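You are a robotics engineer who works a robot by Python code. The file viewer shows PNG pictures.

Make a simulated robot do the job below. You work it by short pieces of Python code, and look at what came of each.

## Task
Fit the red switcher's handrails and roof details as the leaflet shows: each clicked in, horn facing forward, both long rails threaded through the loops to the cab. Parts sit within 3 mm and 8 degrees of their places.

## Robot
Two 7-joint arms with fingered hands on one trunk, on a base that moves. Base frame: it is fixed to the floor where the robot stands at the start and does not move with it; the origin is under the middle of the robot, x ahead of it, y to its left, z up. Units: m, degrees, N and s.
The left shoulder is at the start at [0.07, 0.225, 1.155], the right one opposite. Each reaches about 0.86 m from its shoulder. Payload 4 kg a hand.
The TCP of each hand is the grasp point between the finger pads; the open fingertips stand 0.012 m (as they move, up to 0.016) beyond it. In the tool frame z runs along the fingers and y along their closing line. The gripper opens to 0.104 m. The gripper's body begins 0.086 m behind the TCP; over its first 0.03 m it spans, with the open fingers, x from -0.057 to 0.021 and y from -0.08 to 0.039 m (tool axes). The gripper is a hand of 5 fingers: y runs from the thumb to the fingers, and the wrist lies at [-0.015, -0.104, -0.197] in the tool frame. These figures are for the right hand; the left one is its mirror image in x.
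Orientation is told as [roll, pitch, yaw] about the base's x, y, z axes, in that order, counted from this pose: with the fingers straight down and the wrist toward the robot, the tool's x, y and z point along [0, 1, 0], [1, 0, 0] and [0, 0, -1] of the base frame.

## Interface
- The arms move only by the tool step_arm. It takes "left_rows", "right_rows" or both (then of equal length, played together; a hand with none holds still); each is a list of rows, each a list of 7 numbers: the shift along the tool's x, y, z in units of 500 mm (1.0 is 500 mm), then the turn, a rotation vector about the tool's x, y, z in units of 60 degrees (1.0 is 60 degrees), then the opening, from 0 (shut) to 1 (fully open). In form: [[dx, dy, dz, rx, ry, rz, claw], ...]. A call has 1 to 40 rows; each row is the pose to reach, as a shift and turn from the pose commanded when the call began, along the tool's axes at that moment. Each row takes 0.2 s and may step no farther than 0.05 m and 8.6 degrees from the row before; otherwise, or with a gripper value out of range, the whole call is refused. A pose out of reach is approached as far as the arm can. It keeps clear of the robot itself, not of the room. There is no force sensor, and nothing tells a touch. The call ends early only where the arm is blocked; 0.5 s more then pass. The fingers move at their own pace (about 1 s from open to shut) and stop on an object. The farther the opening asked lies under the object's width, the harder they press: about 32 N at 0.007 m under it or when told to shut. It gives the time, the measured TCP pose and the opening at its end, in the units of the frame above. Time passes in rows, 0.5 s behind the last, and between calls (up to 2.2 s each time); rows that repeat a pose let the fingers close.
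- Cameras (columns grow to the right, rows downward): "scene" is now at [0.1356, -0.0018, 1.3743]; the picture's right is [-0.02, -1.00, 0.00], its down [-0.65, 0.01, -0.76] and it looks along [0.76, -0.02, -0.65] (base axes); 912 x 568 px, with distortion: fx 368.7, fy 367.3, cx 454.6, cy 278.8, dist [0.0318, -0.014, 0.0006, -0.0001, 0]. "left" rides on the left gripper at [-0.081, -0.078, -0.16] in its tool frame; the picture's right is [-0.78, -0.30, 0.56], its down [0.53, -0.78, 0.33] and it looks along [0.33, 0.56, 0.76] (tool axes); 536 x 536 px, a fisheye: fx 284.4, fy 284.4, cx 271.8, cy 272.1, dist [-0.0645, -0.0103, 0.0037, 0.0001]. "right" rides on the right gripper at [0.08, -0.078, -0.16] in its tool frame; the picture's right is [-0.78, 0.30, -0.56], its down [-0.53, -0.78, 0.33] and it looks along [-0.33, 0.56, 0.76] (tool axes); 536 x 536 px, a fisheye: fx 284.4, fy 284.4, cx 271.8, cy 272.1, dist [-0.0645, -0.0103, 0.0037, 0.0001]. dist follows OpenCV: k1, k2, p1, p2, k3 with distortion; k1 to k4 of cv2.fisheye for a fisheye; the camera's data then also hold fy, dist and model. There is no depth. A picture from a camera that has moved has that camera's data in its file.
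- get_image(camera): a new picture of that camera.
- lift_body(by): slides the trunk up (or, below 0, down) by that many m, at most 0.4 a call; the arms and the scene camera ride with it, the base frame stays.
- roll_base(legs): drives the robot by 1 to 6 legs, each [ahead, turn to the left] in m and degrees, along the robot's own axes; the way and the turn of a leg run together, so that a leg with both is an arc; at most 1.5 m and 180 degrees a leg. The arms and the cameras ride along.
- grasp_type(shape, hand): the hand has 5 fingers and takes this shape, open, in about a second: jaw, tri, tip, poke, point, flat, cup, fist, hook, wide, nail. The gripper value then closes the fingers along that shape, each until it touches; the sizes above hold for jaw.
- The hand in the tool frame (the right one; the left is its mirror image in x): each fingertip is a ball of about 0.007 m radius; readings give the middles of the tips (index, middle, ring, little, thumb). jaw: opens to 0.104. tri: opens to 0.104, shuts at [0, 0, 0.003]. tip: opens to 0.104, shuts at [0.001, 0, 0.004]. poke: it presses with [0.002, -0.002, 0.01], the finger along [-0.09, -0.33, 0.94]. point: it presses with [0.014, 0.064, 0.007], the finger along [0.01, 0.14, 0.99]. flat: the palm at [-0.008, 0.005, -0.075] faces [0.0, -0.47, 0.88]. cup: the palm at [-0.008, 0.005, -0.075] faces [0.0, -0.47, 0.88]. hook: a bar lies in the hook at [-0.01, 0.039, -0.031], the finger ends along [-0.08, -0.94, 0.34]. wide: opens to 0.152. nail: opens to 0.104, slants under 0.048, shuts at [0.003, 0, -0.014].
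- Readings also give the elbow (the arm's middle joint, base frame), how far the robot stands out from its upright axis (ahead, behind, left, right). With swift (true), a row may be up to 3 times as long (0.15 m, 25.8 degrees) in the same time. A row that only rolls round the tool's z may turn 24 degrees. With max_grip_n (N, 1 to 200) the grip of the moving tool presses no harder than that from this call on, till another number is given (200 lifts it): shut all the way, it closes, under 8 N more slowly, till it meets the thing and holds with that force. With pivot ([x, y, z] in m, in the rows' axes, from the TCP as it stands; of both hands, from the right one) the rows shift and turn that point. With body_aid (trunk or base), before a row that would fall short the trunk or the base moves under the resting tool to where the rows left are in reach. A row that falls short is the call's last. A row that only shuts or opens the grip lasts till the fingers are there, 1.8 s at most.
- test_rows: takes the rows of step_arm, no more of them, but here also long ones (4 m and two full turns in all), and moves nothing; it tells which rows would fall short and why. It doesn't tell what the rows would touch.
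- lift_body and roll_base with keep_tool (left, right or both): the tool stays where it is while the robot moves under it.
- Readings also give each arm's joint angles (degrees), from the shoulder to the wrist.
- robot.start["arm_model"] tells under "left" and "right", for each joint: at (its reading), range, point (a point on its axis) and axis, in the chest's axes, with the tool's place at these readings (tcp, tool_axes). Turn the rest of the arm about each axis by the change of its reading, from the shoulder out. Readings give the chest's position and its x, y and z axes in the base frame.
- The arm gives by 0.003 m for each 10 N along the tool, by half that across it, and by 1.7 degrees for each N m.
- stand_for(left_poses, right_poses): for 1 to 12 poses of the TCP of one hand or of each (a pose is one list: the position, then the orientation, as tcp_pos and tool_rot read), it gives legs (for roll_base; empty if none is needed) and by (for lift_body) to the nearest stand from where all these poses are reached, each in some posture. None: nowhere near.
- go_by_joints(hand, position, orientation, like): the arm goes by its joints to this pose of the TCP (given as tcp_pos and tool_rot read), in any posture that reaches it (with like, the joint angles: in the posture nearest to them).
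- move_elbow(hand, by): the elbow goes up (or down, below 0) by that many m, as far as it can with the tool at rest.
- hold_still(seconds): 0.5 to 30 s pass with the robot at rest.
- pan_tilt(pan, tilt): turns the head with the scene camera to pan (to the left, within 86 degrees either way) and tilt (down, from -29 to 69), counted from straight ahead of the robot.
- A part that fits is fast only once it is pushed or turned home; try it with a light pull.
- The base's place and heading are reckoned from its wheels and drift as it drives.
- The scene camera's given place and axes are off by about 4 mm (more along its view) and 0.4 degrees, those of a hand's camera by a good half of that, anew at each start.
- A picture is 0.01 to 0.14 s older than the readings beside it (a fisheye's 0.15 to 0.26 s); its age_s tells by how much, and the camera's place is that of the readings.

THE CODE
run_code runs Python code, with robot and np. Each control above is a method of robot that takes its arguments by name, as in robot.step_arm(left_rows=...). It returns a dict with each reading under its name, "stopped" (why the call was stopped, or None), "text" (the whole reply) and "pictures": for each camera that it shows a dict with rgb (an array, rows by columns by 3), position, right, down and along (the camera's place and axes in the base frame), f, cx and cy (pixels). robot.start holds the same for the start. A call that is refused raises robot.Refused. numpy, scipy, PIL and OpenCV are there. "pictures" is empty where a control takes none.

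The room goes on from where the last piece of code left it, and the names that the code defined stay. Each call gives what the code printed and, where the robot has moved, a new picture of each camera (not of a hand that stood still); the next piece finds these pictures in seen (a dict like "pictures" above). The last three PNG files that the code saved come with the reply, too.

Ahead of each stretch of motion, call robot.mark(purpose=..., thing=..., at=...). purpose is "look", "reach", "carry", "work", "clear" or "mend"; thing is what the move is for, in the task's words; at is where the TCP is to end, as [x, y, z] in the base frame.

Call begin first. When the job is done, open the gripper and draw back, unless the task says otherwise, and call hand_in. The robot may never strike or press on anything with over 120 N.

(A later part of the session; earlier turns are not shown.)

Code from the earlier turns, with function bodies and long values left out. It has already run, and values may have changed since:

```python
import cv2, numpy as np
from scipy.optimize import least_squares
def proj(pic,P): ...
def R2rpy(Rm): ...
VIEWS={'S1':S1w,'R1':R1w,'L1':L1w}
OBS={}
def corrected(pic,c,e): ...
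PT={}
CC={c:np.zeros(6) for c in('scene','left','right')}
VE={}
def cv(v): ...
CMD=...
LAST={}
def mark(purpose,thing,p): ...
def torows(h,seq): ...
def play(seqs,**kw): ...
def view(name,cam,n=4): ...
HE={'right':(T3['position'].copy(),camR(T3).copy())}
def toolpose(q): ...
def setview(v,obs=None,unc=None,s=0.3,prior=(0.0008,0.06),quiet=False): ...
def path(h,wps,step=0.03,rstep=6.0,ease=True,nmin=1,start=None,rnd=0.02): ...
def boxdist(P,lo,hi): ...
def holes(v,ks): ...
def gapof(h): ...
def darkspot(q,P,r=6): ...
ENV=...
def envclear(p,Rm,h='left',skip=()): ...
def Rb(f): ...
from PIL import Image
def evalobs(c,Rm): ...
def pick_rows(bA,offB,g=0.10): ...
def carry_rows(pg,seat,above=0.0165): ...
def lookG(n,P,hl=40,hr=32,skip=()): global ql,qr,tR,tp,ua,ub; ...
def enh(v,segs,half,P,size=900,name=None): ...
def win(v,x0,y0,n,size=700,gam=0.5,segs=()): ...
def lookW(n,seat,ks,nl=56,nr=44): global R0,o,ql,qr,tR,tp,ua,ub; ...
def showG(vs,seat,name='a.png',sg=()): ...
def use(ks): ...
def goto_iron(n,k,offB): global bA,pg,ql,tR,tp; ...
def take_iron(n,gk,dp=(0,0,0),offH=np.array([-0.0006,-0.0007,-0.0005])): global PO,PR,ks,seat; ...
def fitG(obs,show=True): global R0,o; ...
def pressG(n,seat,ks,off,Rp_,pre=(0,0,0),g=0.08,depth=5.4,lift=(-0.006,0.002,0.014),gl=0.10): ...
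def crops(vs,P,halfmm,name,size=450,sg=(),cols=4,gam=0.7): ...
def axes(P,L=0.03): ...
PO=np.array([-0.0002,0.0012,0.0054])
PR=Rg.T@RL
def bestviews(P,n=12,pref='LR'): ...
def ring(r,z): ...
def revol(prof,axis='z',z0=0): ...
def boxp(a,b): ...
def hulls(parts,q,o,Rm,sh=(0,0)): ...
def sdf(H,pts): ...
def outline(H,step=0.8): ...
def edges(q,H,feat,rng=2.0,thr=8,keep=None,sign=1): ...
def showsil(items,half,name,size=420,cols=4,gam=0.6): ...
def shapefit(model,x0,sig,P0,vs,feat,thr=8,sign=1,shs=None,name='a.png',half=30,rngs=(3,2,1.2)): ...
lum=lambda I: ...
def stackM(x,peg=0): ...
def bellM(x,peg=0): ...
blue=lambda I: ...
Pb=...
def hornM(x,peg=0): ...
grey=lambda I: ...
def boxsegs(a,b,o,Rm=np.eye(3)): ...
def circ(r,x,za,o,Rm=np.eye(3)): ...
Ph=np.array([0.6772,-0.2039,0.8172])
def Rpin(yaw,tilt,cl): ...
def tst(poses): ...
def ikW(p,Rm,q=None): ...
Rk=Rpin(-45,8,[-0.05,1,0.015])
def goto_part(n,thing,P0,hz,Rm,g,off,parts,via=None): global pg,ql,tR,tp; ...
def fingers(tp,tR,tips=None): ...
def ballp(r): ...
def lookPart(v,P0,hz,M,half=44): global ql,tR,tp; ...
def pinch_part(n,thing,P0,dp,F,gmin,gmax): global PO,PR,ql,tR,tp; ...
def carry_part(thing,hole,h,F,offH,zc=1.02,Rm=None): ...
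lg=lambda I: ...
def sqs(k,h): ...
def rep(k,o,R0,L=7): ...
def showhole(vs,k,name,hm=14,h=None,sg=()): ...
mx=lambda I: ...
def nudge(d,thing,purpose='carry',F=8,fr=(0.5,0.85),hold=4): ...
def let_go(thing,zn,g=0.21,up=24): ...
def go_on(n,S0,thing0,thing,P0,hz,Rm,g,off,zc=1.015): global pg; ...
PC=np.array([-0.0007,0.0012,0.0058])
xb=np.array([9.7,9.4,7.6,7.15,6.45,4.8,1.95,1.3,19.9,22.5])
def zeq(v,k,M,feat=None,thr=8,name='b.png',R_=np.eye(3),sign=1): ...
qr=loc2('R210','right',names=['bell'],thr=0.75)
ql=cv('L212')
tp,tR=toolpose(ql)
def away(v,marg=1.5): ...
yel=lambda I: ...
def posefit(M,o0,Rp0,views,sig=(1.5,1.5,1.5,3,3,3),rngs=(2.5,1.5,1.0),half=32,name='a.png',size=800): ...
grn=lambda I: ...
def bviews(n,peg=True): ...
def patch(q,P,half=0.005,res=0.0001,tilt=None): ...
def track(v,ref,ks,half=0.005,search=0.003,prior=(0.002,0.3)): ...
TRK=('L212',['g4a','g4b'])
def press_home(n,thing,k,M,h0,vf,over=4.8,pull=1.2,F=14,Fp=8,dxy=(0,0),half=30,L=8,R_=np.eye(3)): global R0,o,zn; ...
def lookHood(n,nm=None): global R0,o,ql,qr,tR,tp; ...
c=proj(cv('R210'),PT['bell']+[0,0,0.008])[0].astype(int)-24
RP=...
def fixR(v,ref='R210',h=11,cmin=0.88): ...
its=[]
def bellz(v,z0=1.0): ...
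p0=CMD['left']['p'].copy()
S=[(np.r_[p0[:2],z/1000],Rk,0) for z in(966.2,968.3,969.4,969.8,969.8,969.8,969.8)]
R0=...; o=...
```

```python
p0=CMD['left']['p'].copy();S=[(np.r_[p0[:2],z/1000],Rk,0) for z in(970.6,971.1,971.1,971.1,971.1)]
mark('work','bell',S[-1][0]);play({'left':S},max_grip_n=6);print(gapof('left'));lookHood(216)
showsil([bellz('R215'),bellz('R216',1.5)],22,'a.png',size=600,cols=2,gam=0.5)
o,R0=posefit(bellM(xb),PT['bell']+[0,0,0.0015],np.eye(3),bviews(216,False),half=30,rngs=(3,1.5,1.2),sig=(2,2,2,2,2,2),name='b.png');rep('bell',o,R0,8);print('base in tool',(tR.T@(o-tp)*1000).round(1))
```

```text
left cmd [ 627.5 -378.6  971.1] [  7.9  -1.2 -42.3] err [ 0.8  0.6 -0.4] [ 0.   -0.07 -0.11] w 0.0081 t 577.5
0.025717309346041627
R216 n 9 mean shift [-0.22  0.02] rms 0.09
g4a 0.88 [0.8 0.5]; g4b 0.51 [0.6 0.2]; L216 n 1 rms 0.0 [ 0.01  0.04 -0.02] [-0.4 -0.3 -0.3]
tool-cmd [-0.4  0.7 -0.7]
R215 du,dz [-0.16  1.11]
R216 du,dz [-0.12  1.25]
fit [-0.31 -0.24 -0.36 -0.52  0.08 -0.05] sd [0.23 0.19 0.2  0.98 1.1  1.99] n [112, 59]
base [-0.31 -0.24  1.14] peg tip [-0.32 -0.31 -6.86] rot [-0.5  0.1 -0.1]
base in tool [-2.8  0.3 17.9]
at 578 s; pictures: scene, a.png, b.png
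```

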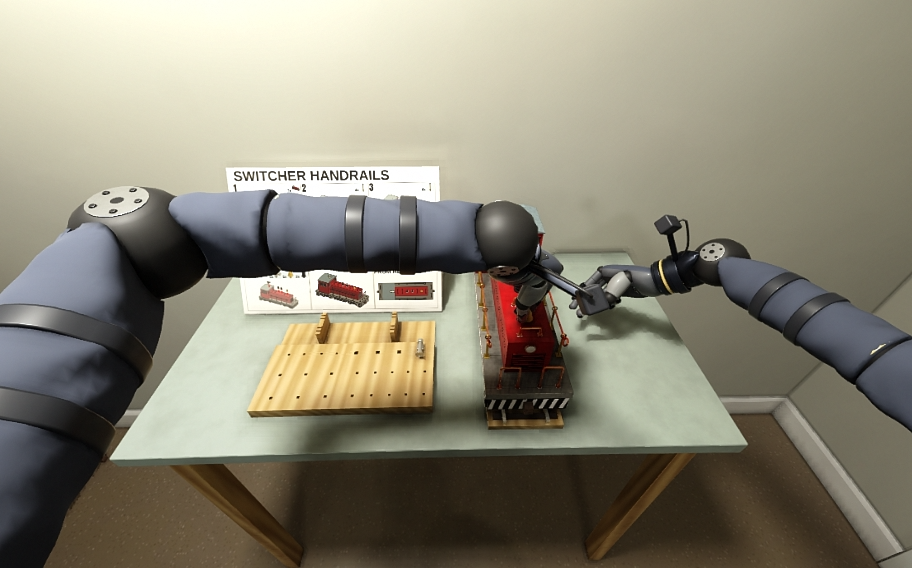

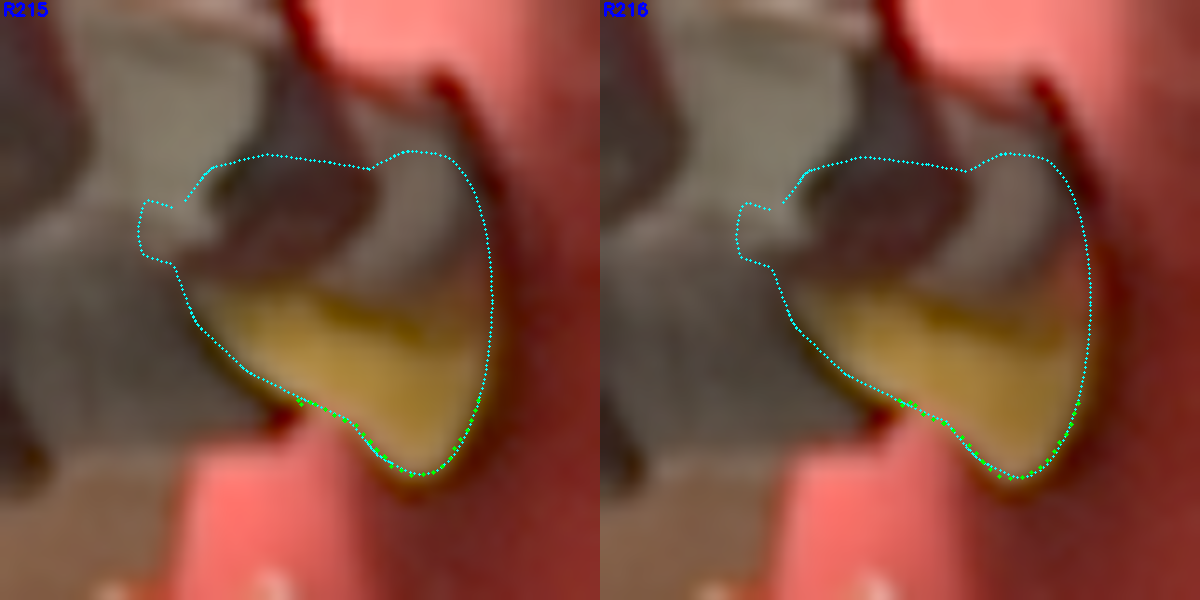

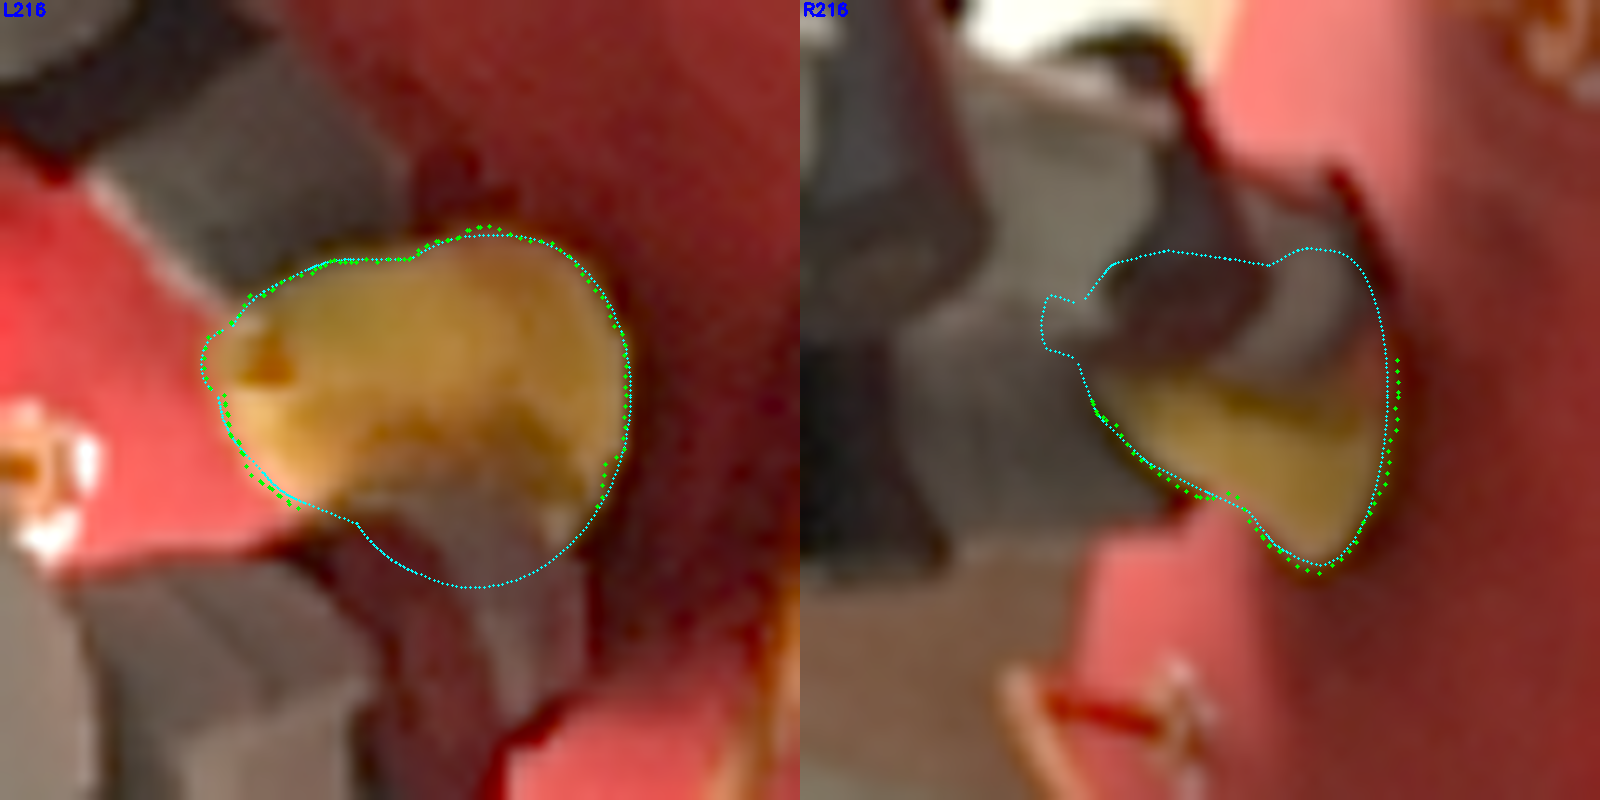

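```python
use(['bell']);ENV['bell']=(PT['bell']-[0.008,0.008,0],PT['bell']+[0.008,0.008,0.023])
for tilt in(36,40,44):
    Rh=Rpin(-90,tilt,[-0.06,1,0.04]);pb=Ph+[0,0,0.0088]-Rh@PC;pr=PT['horn']+[0,0,0.0088]-Rh@PC
    print(tilt,R2rpy(Rh).round(1),ikW(pb,Rh),ikW(pr,Rh),ikW(pr+[0,0,0.03],Rh));print('  ',envclear(pb,Rh));print('  ',envclear(pr,Rh),((pr+Rh@HE['left'][0])*1000).round())
Rh=Rpin(-90,42,[-0.06,1,0.04])
for x in bestviews(PT['horn'],25): print(round(x[0]*1000),x[1],x[2],(x[1],'horn') in OBS)
```

```text
36 [ 35.9  -3.9 -88.6] ([43, 36, -57, 102, 54, -45, -47], np.float64(0.0)) ([84, -4, -72, 39, 84, -46, -63], np.float64(0.0)) ([87, -4, -71, 39, 86, -48, -63], np.float64(0.0))
   {'cab': 182, 'roof': 199, 'roof2': 214, 'hood': 106, 'table': 21, 'deck': 74, 'stL': 72, 'stR': 190, 'board': 2, 'parts': -10, 'lamp': 141, 'hoopsE': 110, 'g1': 203, 'g2': 181, 'g3': 133, 'g4': 136, 'st1': 165, 'st2': 149, 'bell': 142}
   {'cab': 12, 'roof': 10, 'roof2': 2, 'hood': 43, 'table': 191, 'deck': 112, 'stL': 72, 'stR': 74, 'board': 225, 'parts': 216, 'lamp': 164, 'hoopsE': 180, 'g1': 44, 'g2': 69, 'g3': 113, 'g4': 135, 'st1': 86, 'st2': 107, 'bell': 120} [ 690. -301. 1078.]
40 [ 39.9  -4.  -88.8] ([40, 36, -56, 104, 49, -43, -47], np.float64(0.0)) ([83, -1, -73, 45, 79, -42, -59], np.float64(0.0)) ([86, -2, -72, 45, 81, -44, -59], np.float64(0.0))
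   {'cab': 184, 'roof': 205, 'roof2': 219, 'hood': 106, 'table': 21, 'deck': 73, 'stL': 72, 'stR': 190, 'board': 2, 'parts': -10, 'lamp': 141, 'hoopsE': 108, 'g1': 205, 'g2': 184, 'g3': 135, 'g4': 136, 'st1': 168, 'st2': 151, 'bell': 143}
   {'cab': 12, 'roof': 10, 'roof2': 2, 'hood': 43, 'table': 191, 'deck': 112, 'stL': 72, 'stR': 73, 'board': 224, 'parts': 214, 'lamp': 152, 'hoopsE': 168, 'g1': 43, 'g2': 67, 'g3': 102, 'g4': 123, 'st1': 79, 'st2': 100, 'bell': 109} [ 685. -301. 1067.]
44 [ 43.9  -4.  -89.1] ([37, 36, -54, 105, 45, -41, -48], np.float64(0.0)) ([82, 1, -74, 50, 74, -39, -56], np.float64(0.0)) ([85, 1, -73, 50, 76, -41, -55], np.float64(0.0))
   {'cab': 186, 'roof': 211, 'roof2': 224, 'hood': 106, 'table': 21, 'deck': 73, 'stL': 72, 'stR': 190, 'board': 2, 'parts': -10, 'lamp': 141, 'hoopsE': 106, 'g1': 207, 'g2': 186, 'g3': 137, 'g4': 136, 'st1': 171, 'st2': 154, 'bell': 144}
   {'cab': 12, 'roof': 10, 'roof2': 2, 'hood': 43, 'table': 191, 'deck': 112, 'stL': 71, 'stR': 73, 'board': 223, 'parts': 205, 'lamp': 140, 'hoopsE': 155, 'g1': 42, 'g2': 64, 'g3': 92, 'g4': 112, 'st1': 73, 'st2': 92, 'bell': 99} [ 680. -301. 1055.]
192 L67 [-0.61, 0.43, 0.66] False
192 L67b [-0.61, 0.43, 0.66] False
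193 L57 [-0.73, 0.25, 0.64] False
193 L69 [-0.83, 0.09, 0.55] False
194 R34 [-0.76, -0.25, 0.61] False
194 L71 [-0.66, 0.39, 0.64] False
194 L68 [-0.83, 0.1, 0.55] False
194 R33 [-0.75, -0.23, 0.62] False
194 L59 [-0.73, 0.25, 0.64] False
194 L58 [-0.73, 0.25, 0.64] False
194 L70 [-0.66, 0.39, 0.64] False
196 L66 [-0.61, 0.42, 0.68] False
198 L61 [-0.85, 0.0, 0.52] False
198 L62 [-0.85, 0.0, 0.52] False
198 L60 [-0.86, 0.04, 0.51] False
198 L64 [-0.61, 0.35, 0.71] False
198 L64b [-0.61, 0.35, 0.71] False
198 L65 [-0.59, 0.42, 0.68] False
202 L56 [-0.72, 0.24, 0.65] False
203 R32 [-0.74, -0.21, 0.64] False
209 L97 [-0.86, 0.47, 0.2] False
210 L96 [-0.86, 0.48, 0.19] False
212 L63 [-0.77, 0.3, 0.56] False
217 L84 [-0.9, 0.37, 0.25] False
222 L53 [-0.86, 0.01, 0.51] False
at 578 s; pictures: none, as the robot has not moved
```

```python
vs=['L67','L57','L69','R34','L61','L64','R32','R210'];print([(v,sum(1 for w,k in OBS if w==v)) for v in vs],[w for w,k in OBS if k=='horn'])
uu=crops(vs,PT['horn'],16,'a.png',size=420,sg=sqs('horn',0.003))
_=crops(['L67','L69','R34','R210'],PT['horn'],75,'b.png',size=450,sg=sqs('horn',0.003))
```

```text
[('L67', 9), ('L57', 8), ('L69', 8), ('R34', 8), ('L61', 8), ('L64', 9), ('R32', 9), ('R210', 1)] ['S1', 'R1', 'L1', 'R2', 'R3']
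at 578 s; pictures: a.png, b.png
```

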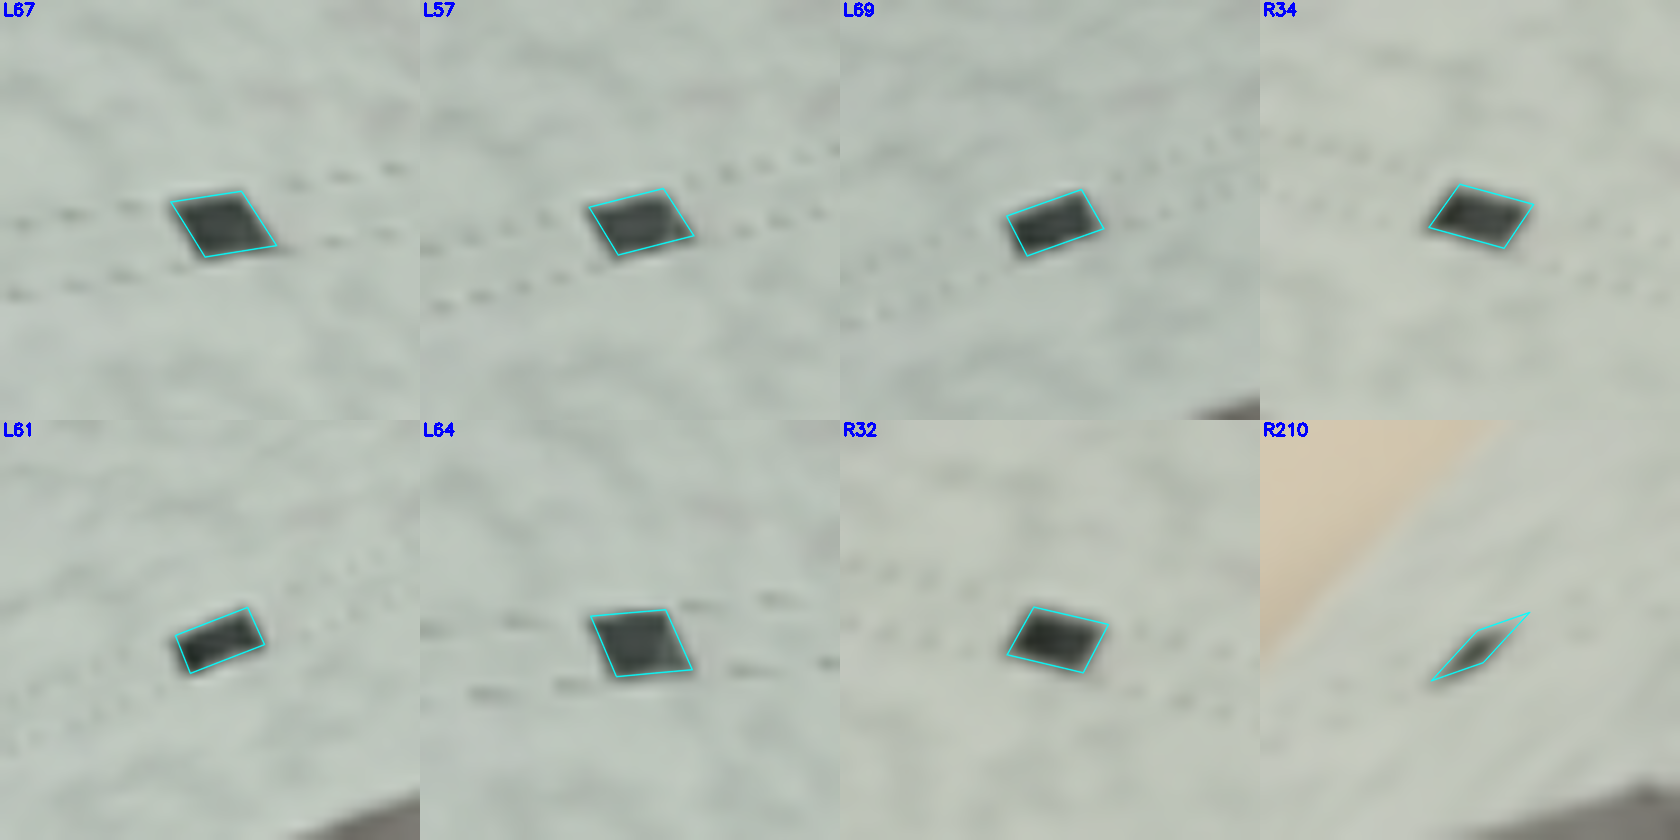

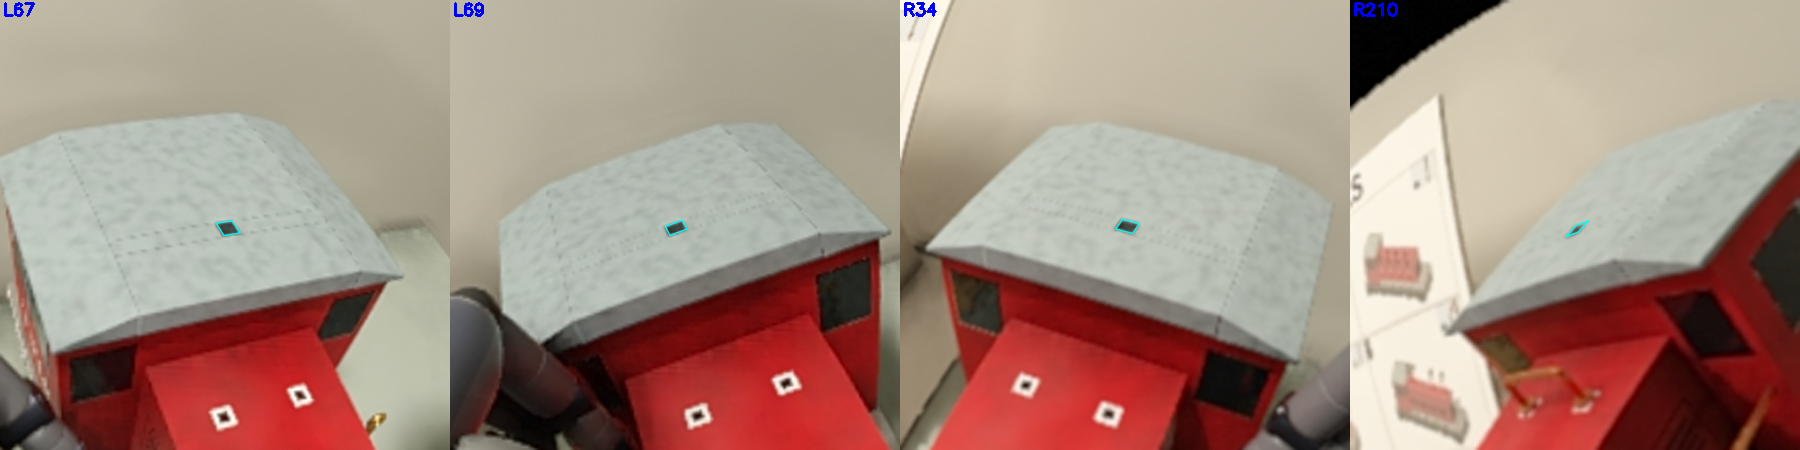

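```python
Rh=Rpin(-90,41,[-0.06,1,0.04])
xh2=[6,6,10.3,14,-22,7.3,-12.5,3.5,2.9,6.5,13,4.7]
go_on(217,let_go('bell',0.9693,g=0.19,up=22),'bell','horn',Ph,9.2,Rh,0.18,np.array([-0.0003,0.0004,-0.0010]),zc=1.012)
if 'L217' in VIEWS: lookPart('L217',Ph,9.2,hornM(xh2))
```

```text
[(15, 'bell'), (33, 'bell'), (51, 'g3'), (50, 'stL'), (41, 'stL'), (42, 'stL'), (46, 'stL'), (55, 'stL'), (36, 'board'), (25, 'board'), (15, 'board'), (8, 'board'), (4, 'board')] [[-16.0, -33.0, 103.0], [-8.0, -16.0, 67.0], [0.0, 0.0, 32.0], [0.0, 0.0, 21.0]]
left cmd [ 627.5 -377.6  991.3] [  7.9  -1.2 -42.3] err [-0.5 -0.  -0.1] [-0.07 -0.15 -0.11] w 0.0183 t 579.9
left cmd [ 674.2 -202.8  832.1] [ 40.9  -4.  -88.9] err [-0.6  0.5  0.3] [-0.02 -0.01  0.1 ] w 0.0168 t 583.1
[[-0.0005, 0.0172, 0.0044], [0.0086, -0.0032, -0.0472], [0.0251, -0.0073, -0.0545], [0.0369, -0.0077, -0.0621], [0.0008, -0.0168, 0.0031]]
h00 None h01 None h02 None h03 [-2.55  3.36] h10 None h11 None h12 [4.75 5.09] h13 [-2.55  3.29] p2a None p2b [-1.73  2.33] hA1a [-2.77  4.28] hA1b [-2.28  5.11] hA2a [-1.95  3.94] hA2b [-2.    3.47] hA3a [-2.39  3.77] hA3b [-2.02  4.3 ] hA4a [-1.95  4.12] hA4b [-1.92  4.47] 
L217 n 12 rms 1.48 [ 0.55  0.2  -0.04] [-0.7 -0.4 -0.5]
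tool-cmd [-2.4  1.1 -0.3] part in tool [0.4 1.8 7.8] tips rel part [[-1.4, -17.1, 10.8], [-1.6, 17.0, 10.2]]
at 583 s; pictures: scene, left, a.png
```

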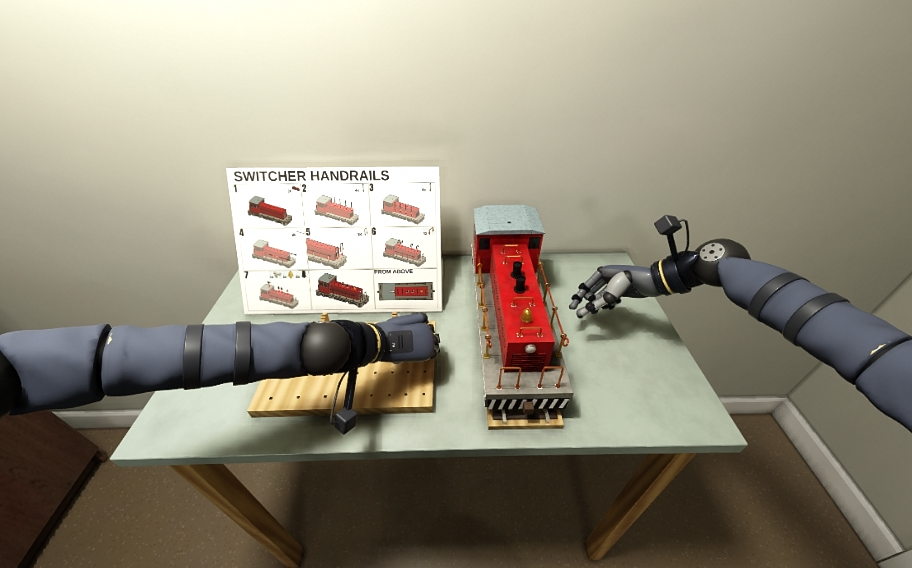

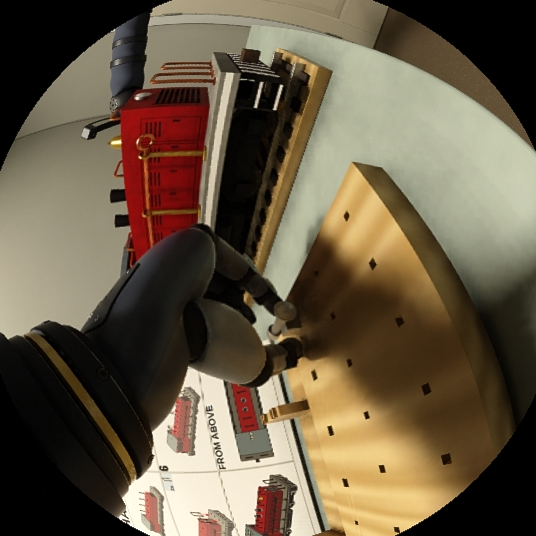

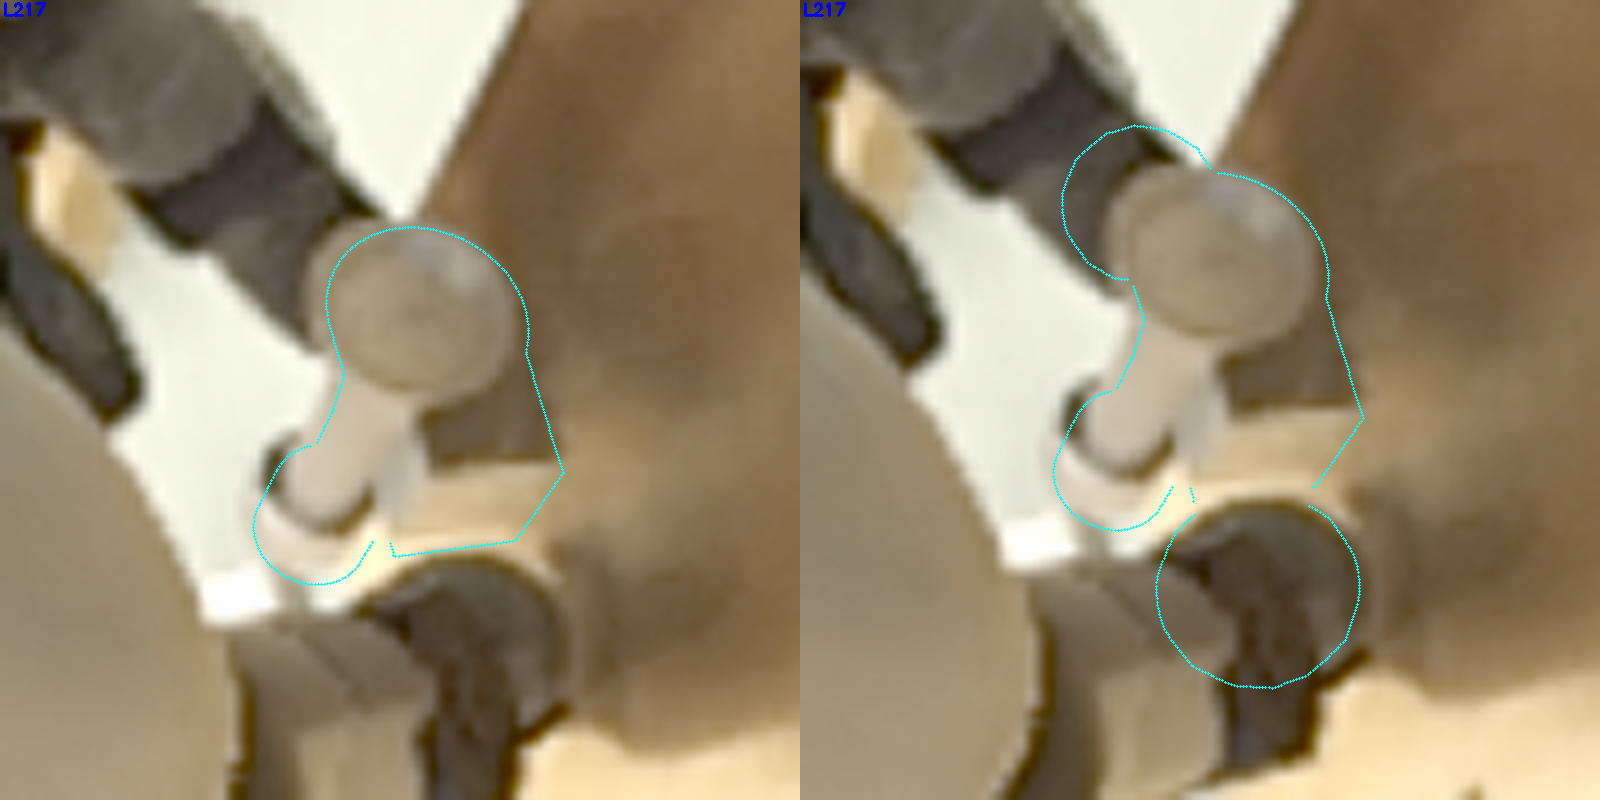

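```python
OBS.pop(('L217','h12'),None);VE.pop('L217',None);PT['hb']=Pb.copy();setview('L217',prior=(0.002,0.3));holes('L217',['h03','h13','p2b','hA1a','hA1b','hA2a','hA2b','hA3a','hA3b','hA4a','hA4b','hk1','hk2','hb','h12','p2a','h02'])
for k in('h12','p2a','h02'):
    if ('L217',k) in OBS and np.linalg.norm(OBS[('L217',k)][0]-proj(cv('L217'),PT[k])[0])>1.5: OBS.pop(('L217',k))
lookPart('L217',Ph,9.2,hornM(xh2))
def hornS(x,o,Rm=np.eye(3),peg=0):
    bx,by,bh,za,xm,rm,xf,rf,rt,xc,xe,rc=x[:12]
    return boxsegs((-bx,-by,0),(bx,by,bh),o,Rm)+circ(rm,xm,za,o,Rm)+circ(rc,xc,za,o,Rm)+circ(rc,xe,za,o,Rm)+([(o+Rm@[a/1000,b/1000,0],o+Rm@[a/1000,b/1000,-peg/1000],0) for a,b in((-1.7,1.7),(1.7,-1.7),(1.7,1.7),(-1.7,-1.7))] if peg else [])
xh3=[6,6,10.8,14.8,-21.6,7.5,-12.5,3.5,2.9,6.5,13,4.9]
uu=crops(['L217','L81','L119','L80','L111','L197'],Ph+[-0.003,0,0.010],24,'b.png',size=600,sg=hornS(xh3,Ph),cols=3,gam=0.55)
```

```text
L217 n 11 rms 0.3 [ 0.49  0.26 -0.07] [-0.8 -0.5 -0.3]
h03 [-0.48  1.49] h13 [-0.27  0.37] p2b [ 0.08 -0.12] hA1a [0.1  1.88] hA1b [0.42 2.26] hA2a [0.21 0.35] hA2b [-0.09 -0.39] hA3a [0.02 0.93] hA3b [0.15 0.77] hA4a [0.12 0.5 ] hA4b [-0.02  0.73] hk1 [ 0.14 -0.3 ] hk2 [ 0.13 -0.34] hb [ 0.17 -0.41] h12 None p2a None h02 None 
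L217 n 14 rms 0.28 [-0.06  0.22  0.11] [-1.3 -2.2 -0.9]
tool-cmd [-2.   1.1 -0.4] part in tool [0.2 1.9 7.4] tips rel part [[-0.8, -17.0, 10.6], [-1.3, 17.0, 10.1]]
at 583 s; pictures: a.png, b.png
```

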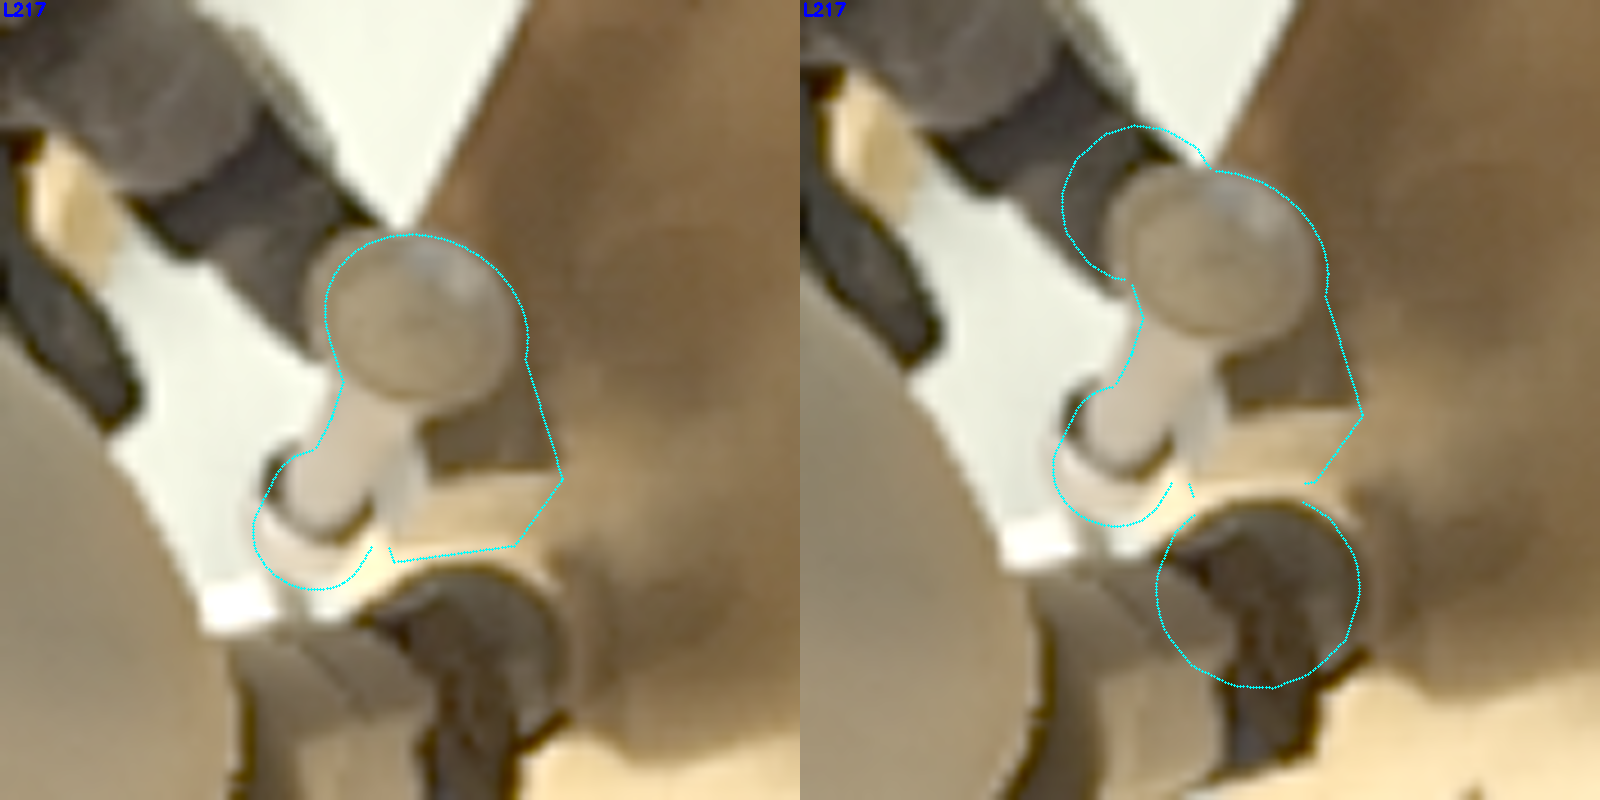

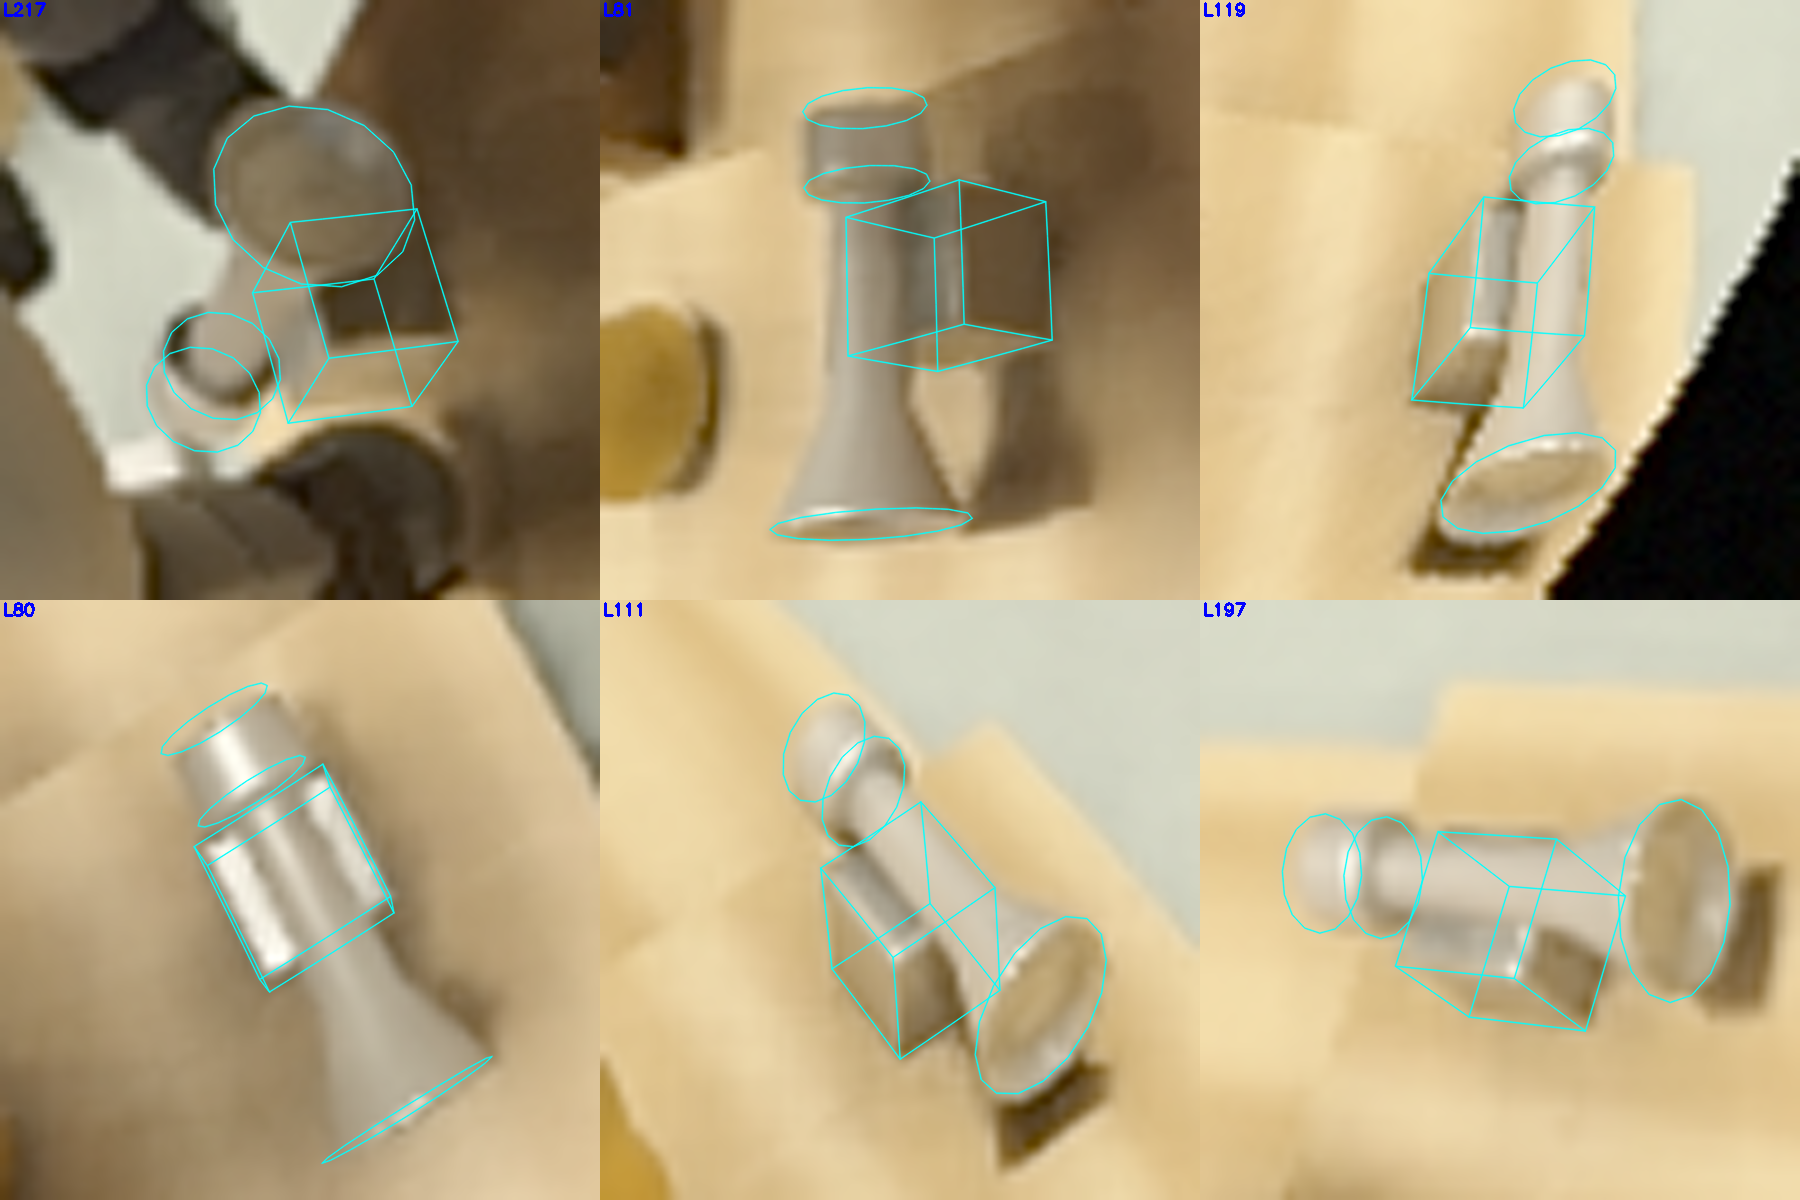

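```python
print({k:np.round(v,4) for k,v in CMD['left'].items() if k!='R'},LAST['time_s'])
xh=[6,5.6,10.3,14.4,-21.8,7.4,-12.5,3.5,2.9,6.3,12.4,4.8]
GOOD=['h03','h13','p2b','hA1a','hA1b','hA2a','hA2b','hA3a','hA3b','hA4a','hA4b','hk1','hk2','hb']
def locB2(v):
    view(v,'left',6)
    for it in range(2):
        q=cv(v)
        for k in GOOD:
            uv=darkspot(q,PT[k])
            if uv is not None: OBS[(v,k)]=(uv,0.15)
        setview(v,prior=(0.002,0.3),quiet=True)
    for k in GOOD:
        if (v,k) in OBS and np.linalg.norm(OBS[(v,k)][0]-proj(cv(v),PT[k])[0])>1.2: OBS.pop((v,k))
    setview(v,prior=(0.002,0.3));return cv(v)
p=CMD['left']['p']+np.array([0.0010,-0.0001,-0.0015]);g0=CMD['left']['g'];mark('reach','horn',p)
play({'left':[(p,Rh,g0),(p,Rh,0),(p,Rh,0),(p,Rh,0),(p,Rh,0)]},max_grip_n=8);print('gap',gapof('left'),LAST['left_fingertips'])
ql=locB2('L218');tp,tR=toolpose(ql);PO=tR.T@(Ph-tp);PR=tR.T.copy();print('tool-cmd',((tp-p)*1000).round(1),'base in tool',(PO*1000).round(1),'tips',[((f-Ph)*1000).round(1).tolist() for f in fingers(tp,tR)])
_=crops(['L217','L218'],Ph+[-0.003,0,0.010],24,'a.png',size=800,sg=hornS(xh,Ph),cols=2,gam=0.55)
```

```text
{'p': array([ 0.6742, -0.2028,  0.8321]), 'g': np.float64(0.18)} 583.1
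left cmd [ 675.2 -202.9  830.6] [ 40.9  -4.  -88.9] err [-0.2 -0.4  1.4] [-0.12 -0.21  0.22] w 0.0043 t 585.2
gap 0.023612496691370867 [[-0.0005, 0.0104, 0.0049], [0.0083, -0.0019, -0.0582], [0.0252, -0.0053, -0.0638], [0.0373, -0.0063, -0.0696], [0.0008, -0.0131, 0.003]]
L218 n 14 rms 0.29 [-0.35  0.18  0.12] [-1.2 -1.4 -1.3]
tool-cmd [-1.8  0.8 -0.3] base in tool [-5.8  1.  12.5] tips [[0.6, -10.6, 8.4], [-0.2, 13.0, 9.2]]
at 585 s; pictures: scene, left, a.png
```

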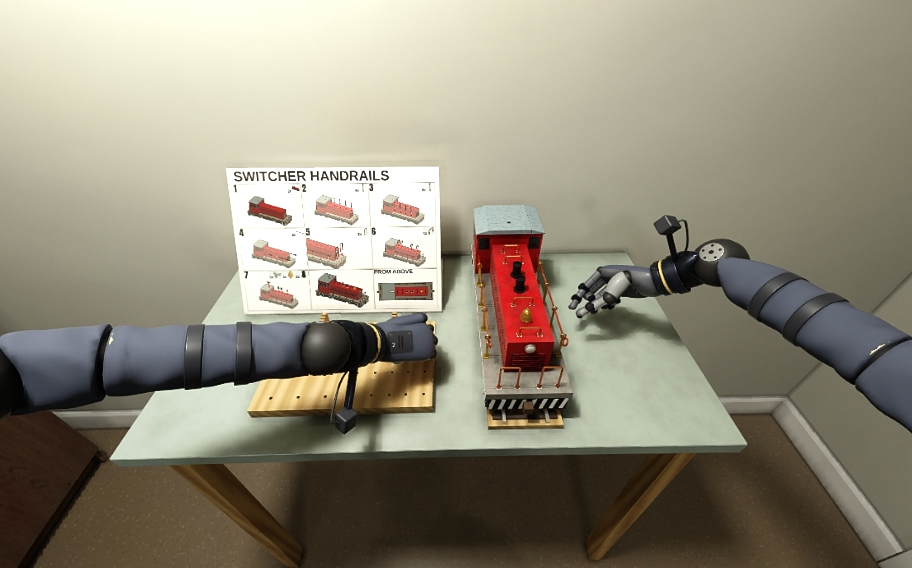

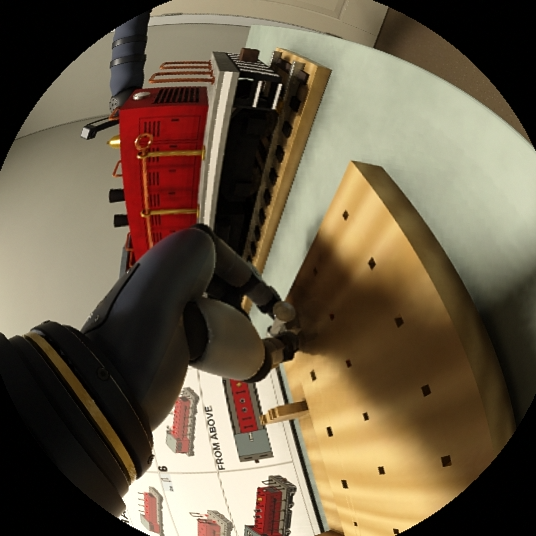

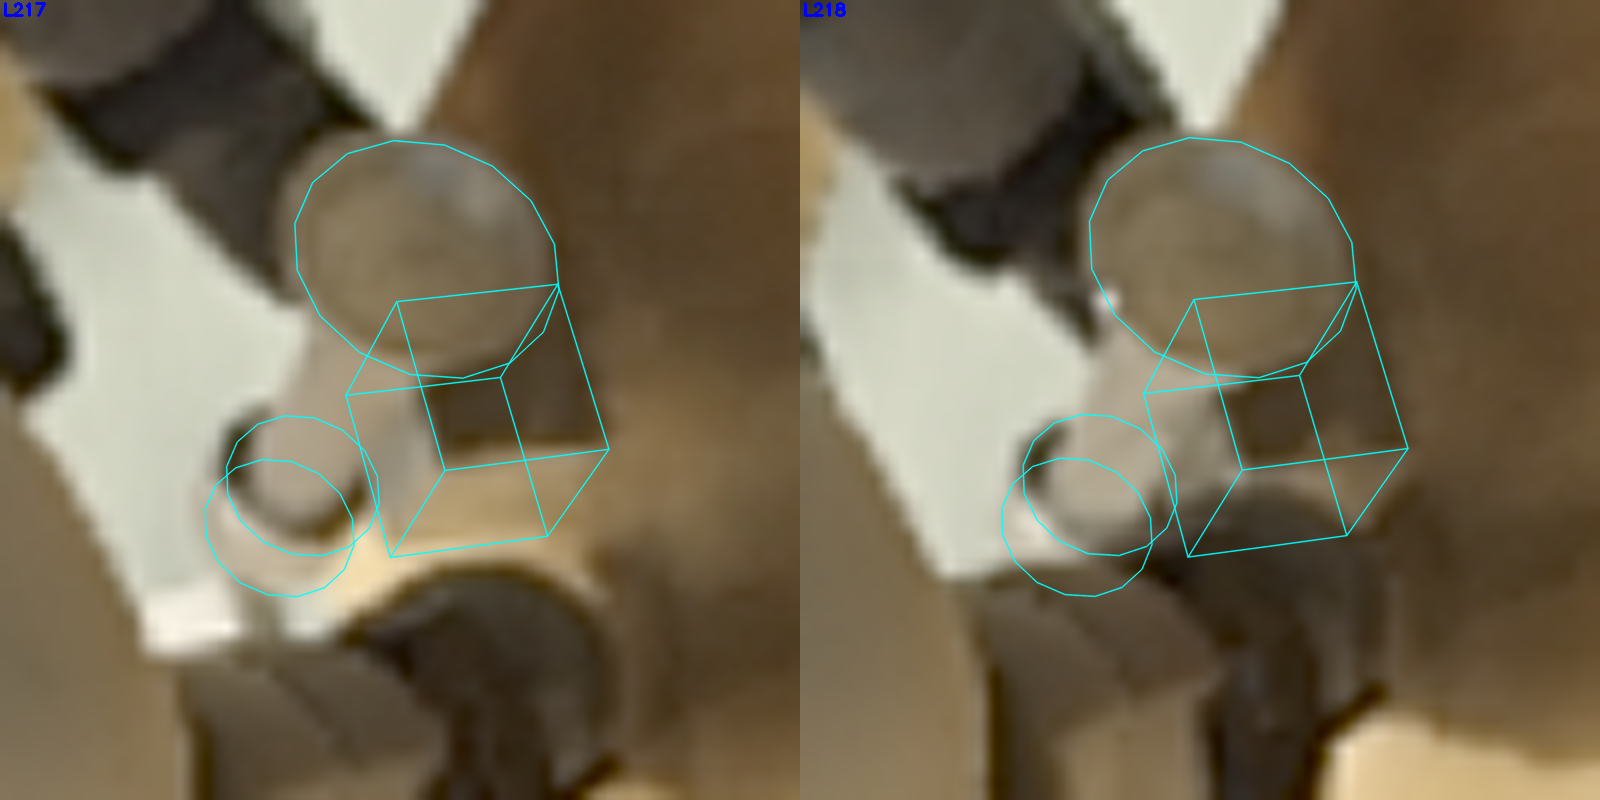

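```python
p=CMD['left']['p'].copy();T=(PT['horn']+[0,0,0.0155]-Rh@PO-np.array([-0.0015,0.0008,0.0]),Rh,0)
A=[(p+[0,0,z/1000],Rh,0) for z in(2,6,12,22,38)]
B=A+path('left',[(np.array([0.705,-0.222,0.955]),Rh,0),(np.array([0.79,-0.312,1.032]),Rh,0),(T[0]+[-0.010,0.012,0.018],Rh,0),T],step=0.04,start=A[-1])
B=B[:-1]+[(T[0]+[0,0,0.004],Rh,0)]+[T]*4
print([(min((v,k_) for k_,v in envclear(p_,R_).items() if k_!='parts'),round(min(boxdist((p_+R_@PO-[0,0,0.009])[None],*b).min() for b in ENV.values())*1000)) for p_,R_,g in B[4:-3]])
t=robot.test_rows(left_rows=torows('left',B))['text'];print(t[:60],len(B))
if t.startswith('every'):
    mark('carry','horn',T[0]);play({'left':B},max_grip_n=8);print('gap',gapof('left'),LAST['left_fingertips'])
    TRK=None;lookHood(219);print(((o-PT['horn'])*1000).round(1))
    uu=crops(['L219','R219'],PT['horn']+[-0.003,0,0.016],28,'a.png',size=900,sg=hornS(xh,o,R0,8)+sqs('horn',0.003),cols=2,gam=0.6)
    _=crops(['L219','R219'],PT['horn']+[-0.003,0,0.016],28,'b.png',size=900,cols=2,gam=0.6)
```

```text
[((40, 'board'), 0), ((52, 'board'), 13), ((66, 'stL'), 32), ((63, 'stL'), 58), ((68, 'stL'), 86), ((61, 'stL'), 67), ((61, 'stL'), 56), ((57, 'roof'), 56), ((48, 'roof2'), 42), ((36, 'roof2'), 24), ((35, 'roof2'), 23), ((27, 'roof2'), 16), ((21, 'roof2'), 10), ((17, 'roof2'), 6)]
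every row is in reach
left fingertips at the last pose, as n 21
left cmd [ 849.4 -377.8 1015.9] [ 40.9  -4.  -88.9] err [-0.1  1.7 -0.2] [-0.02 -0.01  0.1 ] w 0.0056 t 589.5
gap 0.02312704045052025 [[-0.0005, 0.0104, 0.0049], [0.0086, -0.0027, -0.0557], [0.0251, -0.0058, -0.0629], [0.0362, -0.0057, -0.0673], [0.001, -0.0126, 0.003]]
R219 n 11 mean shift [0.04 0.4 ] rms 0.12
tool-cmd [0.9 1.9 0.4]
[ 2.5  1.1 15.9]
at 590 s; pictures: scene, left, a.png, b.png
```

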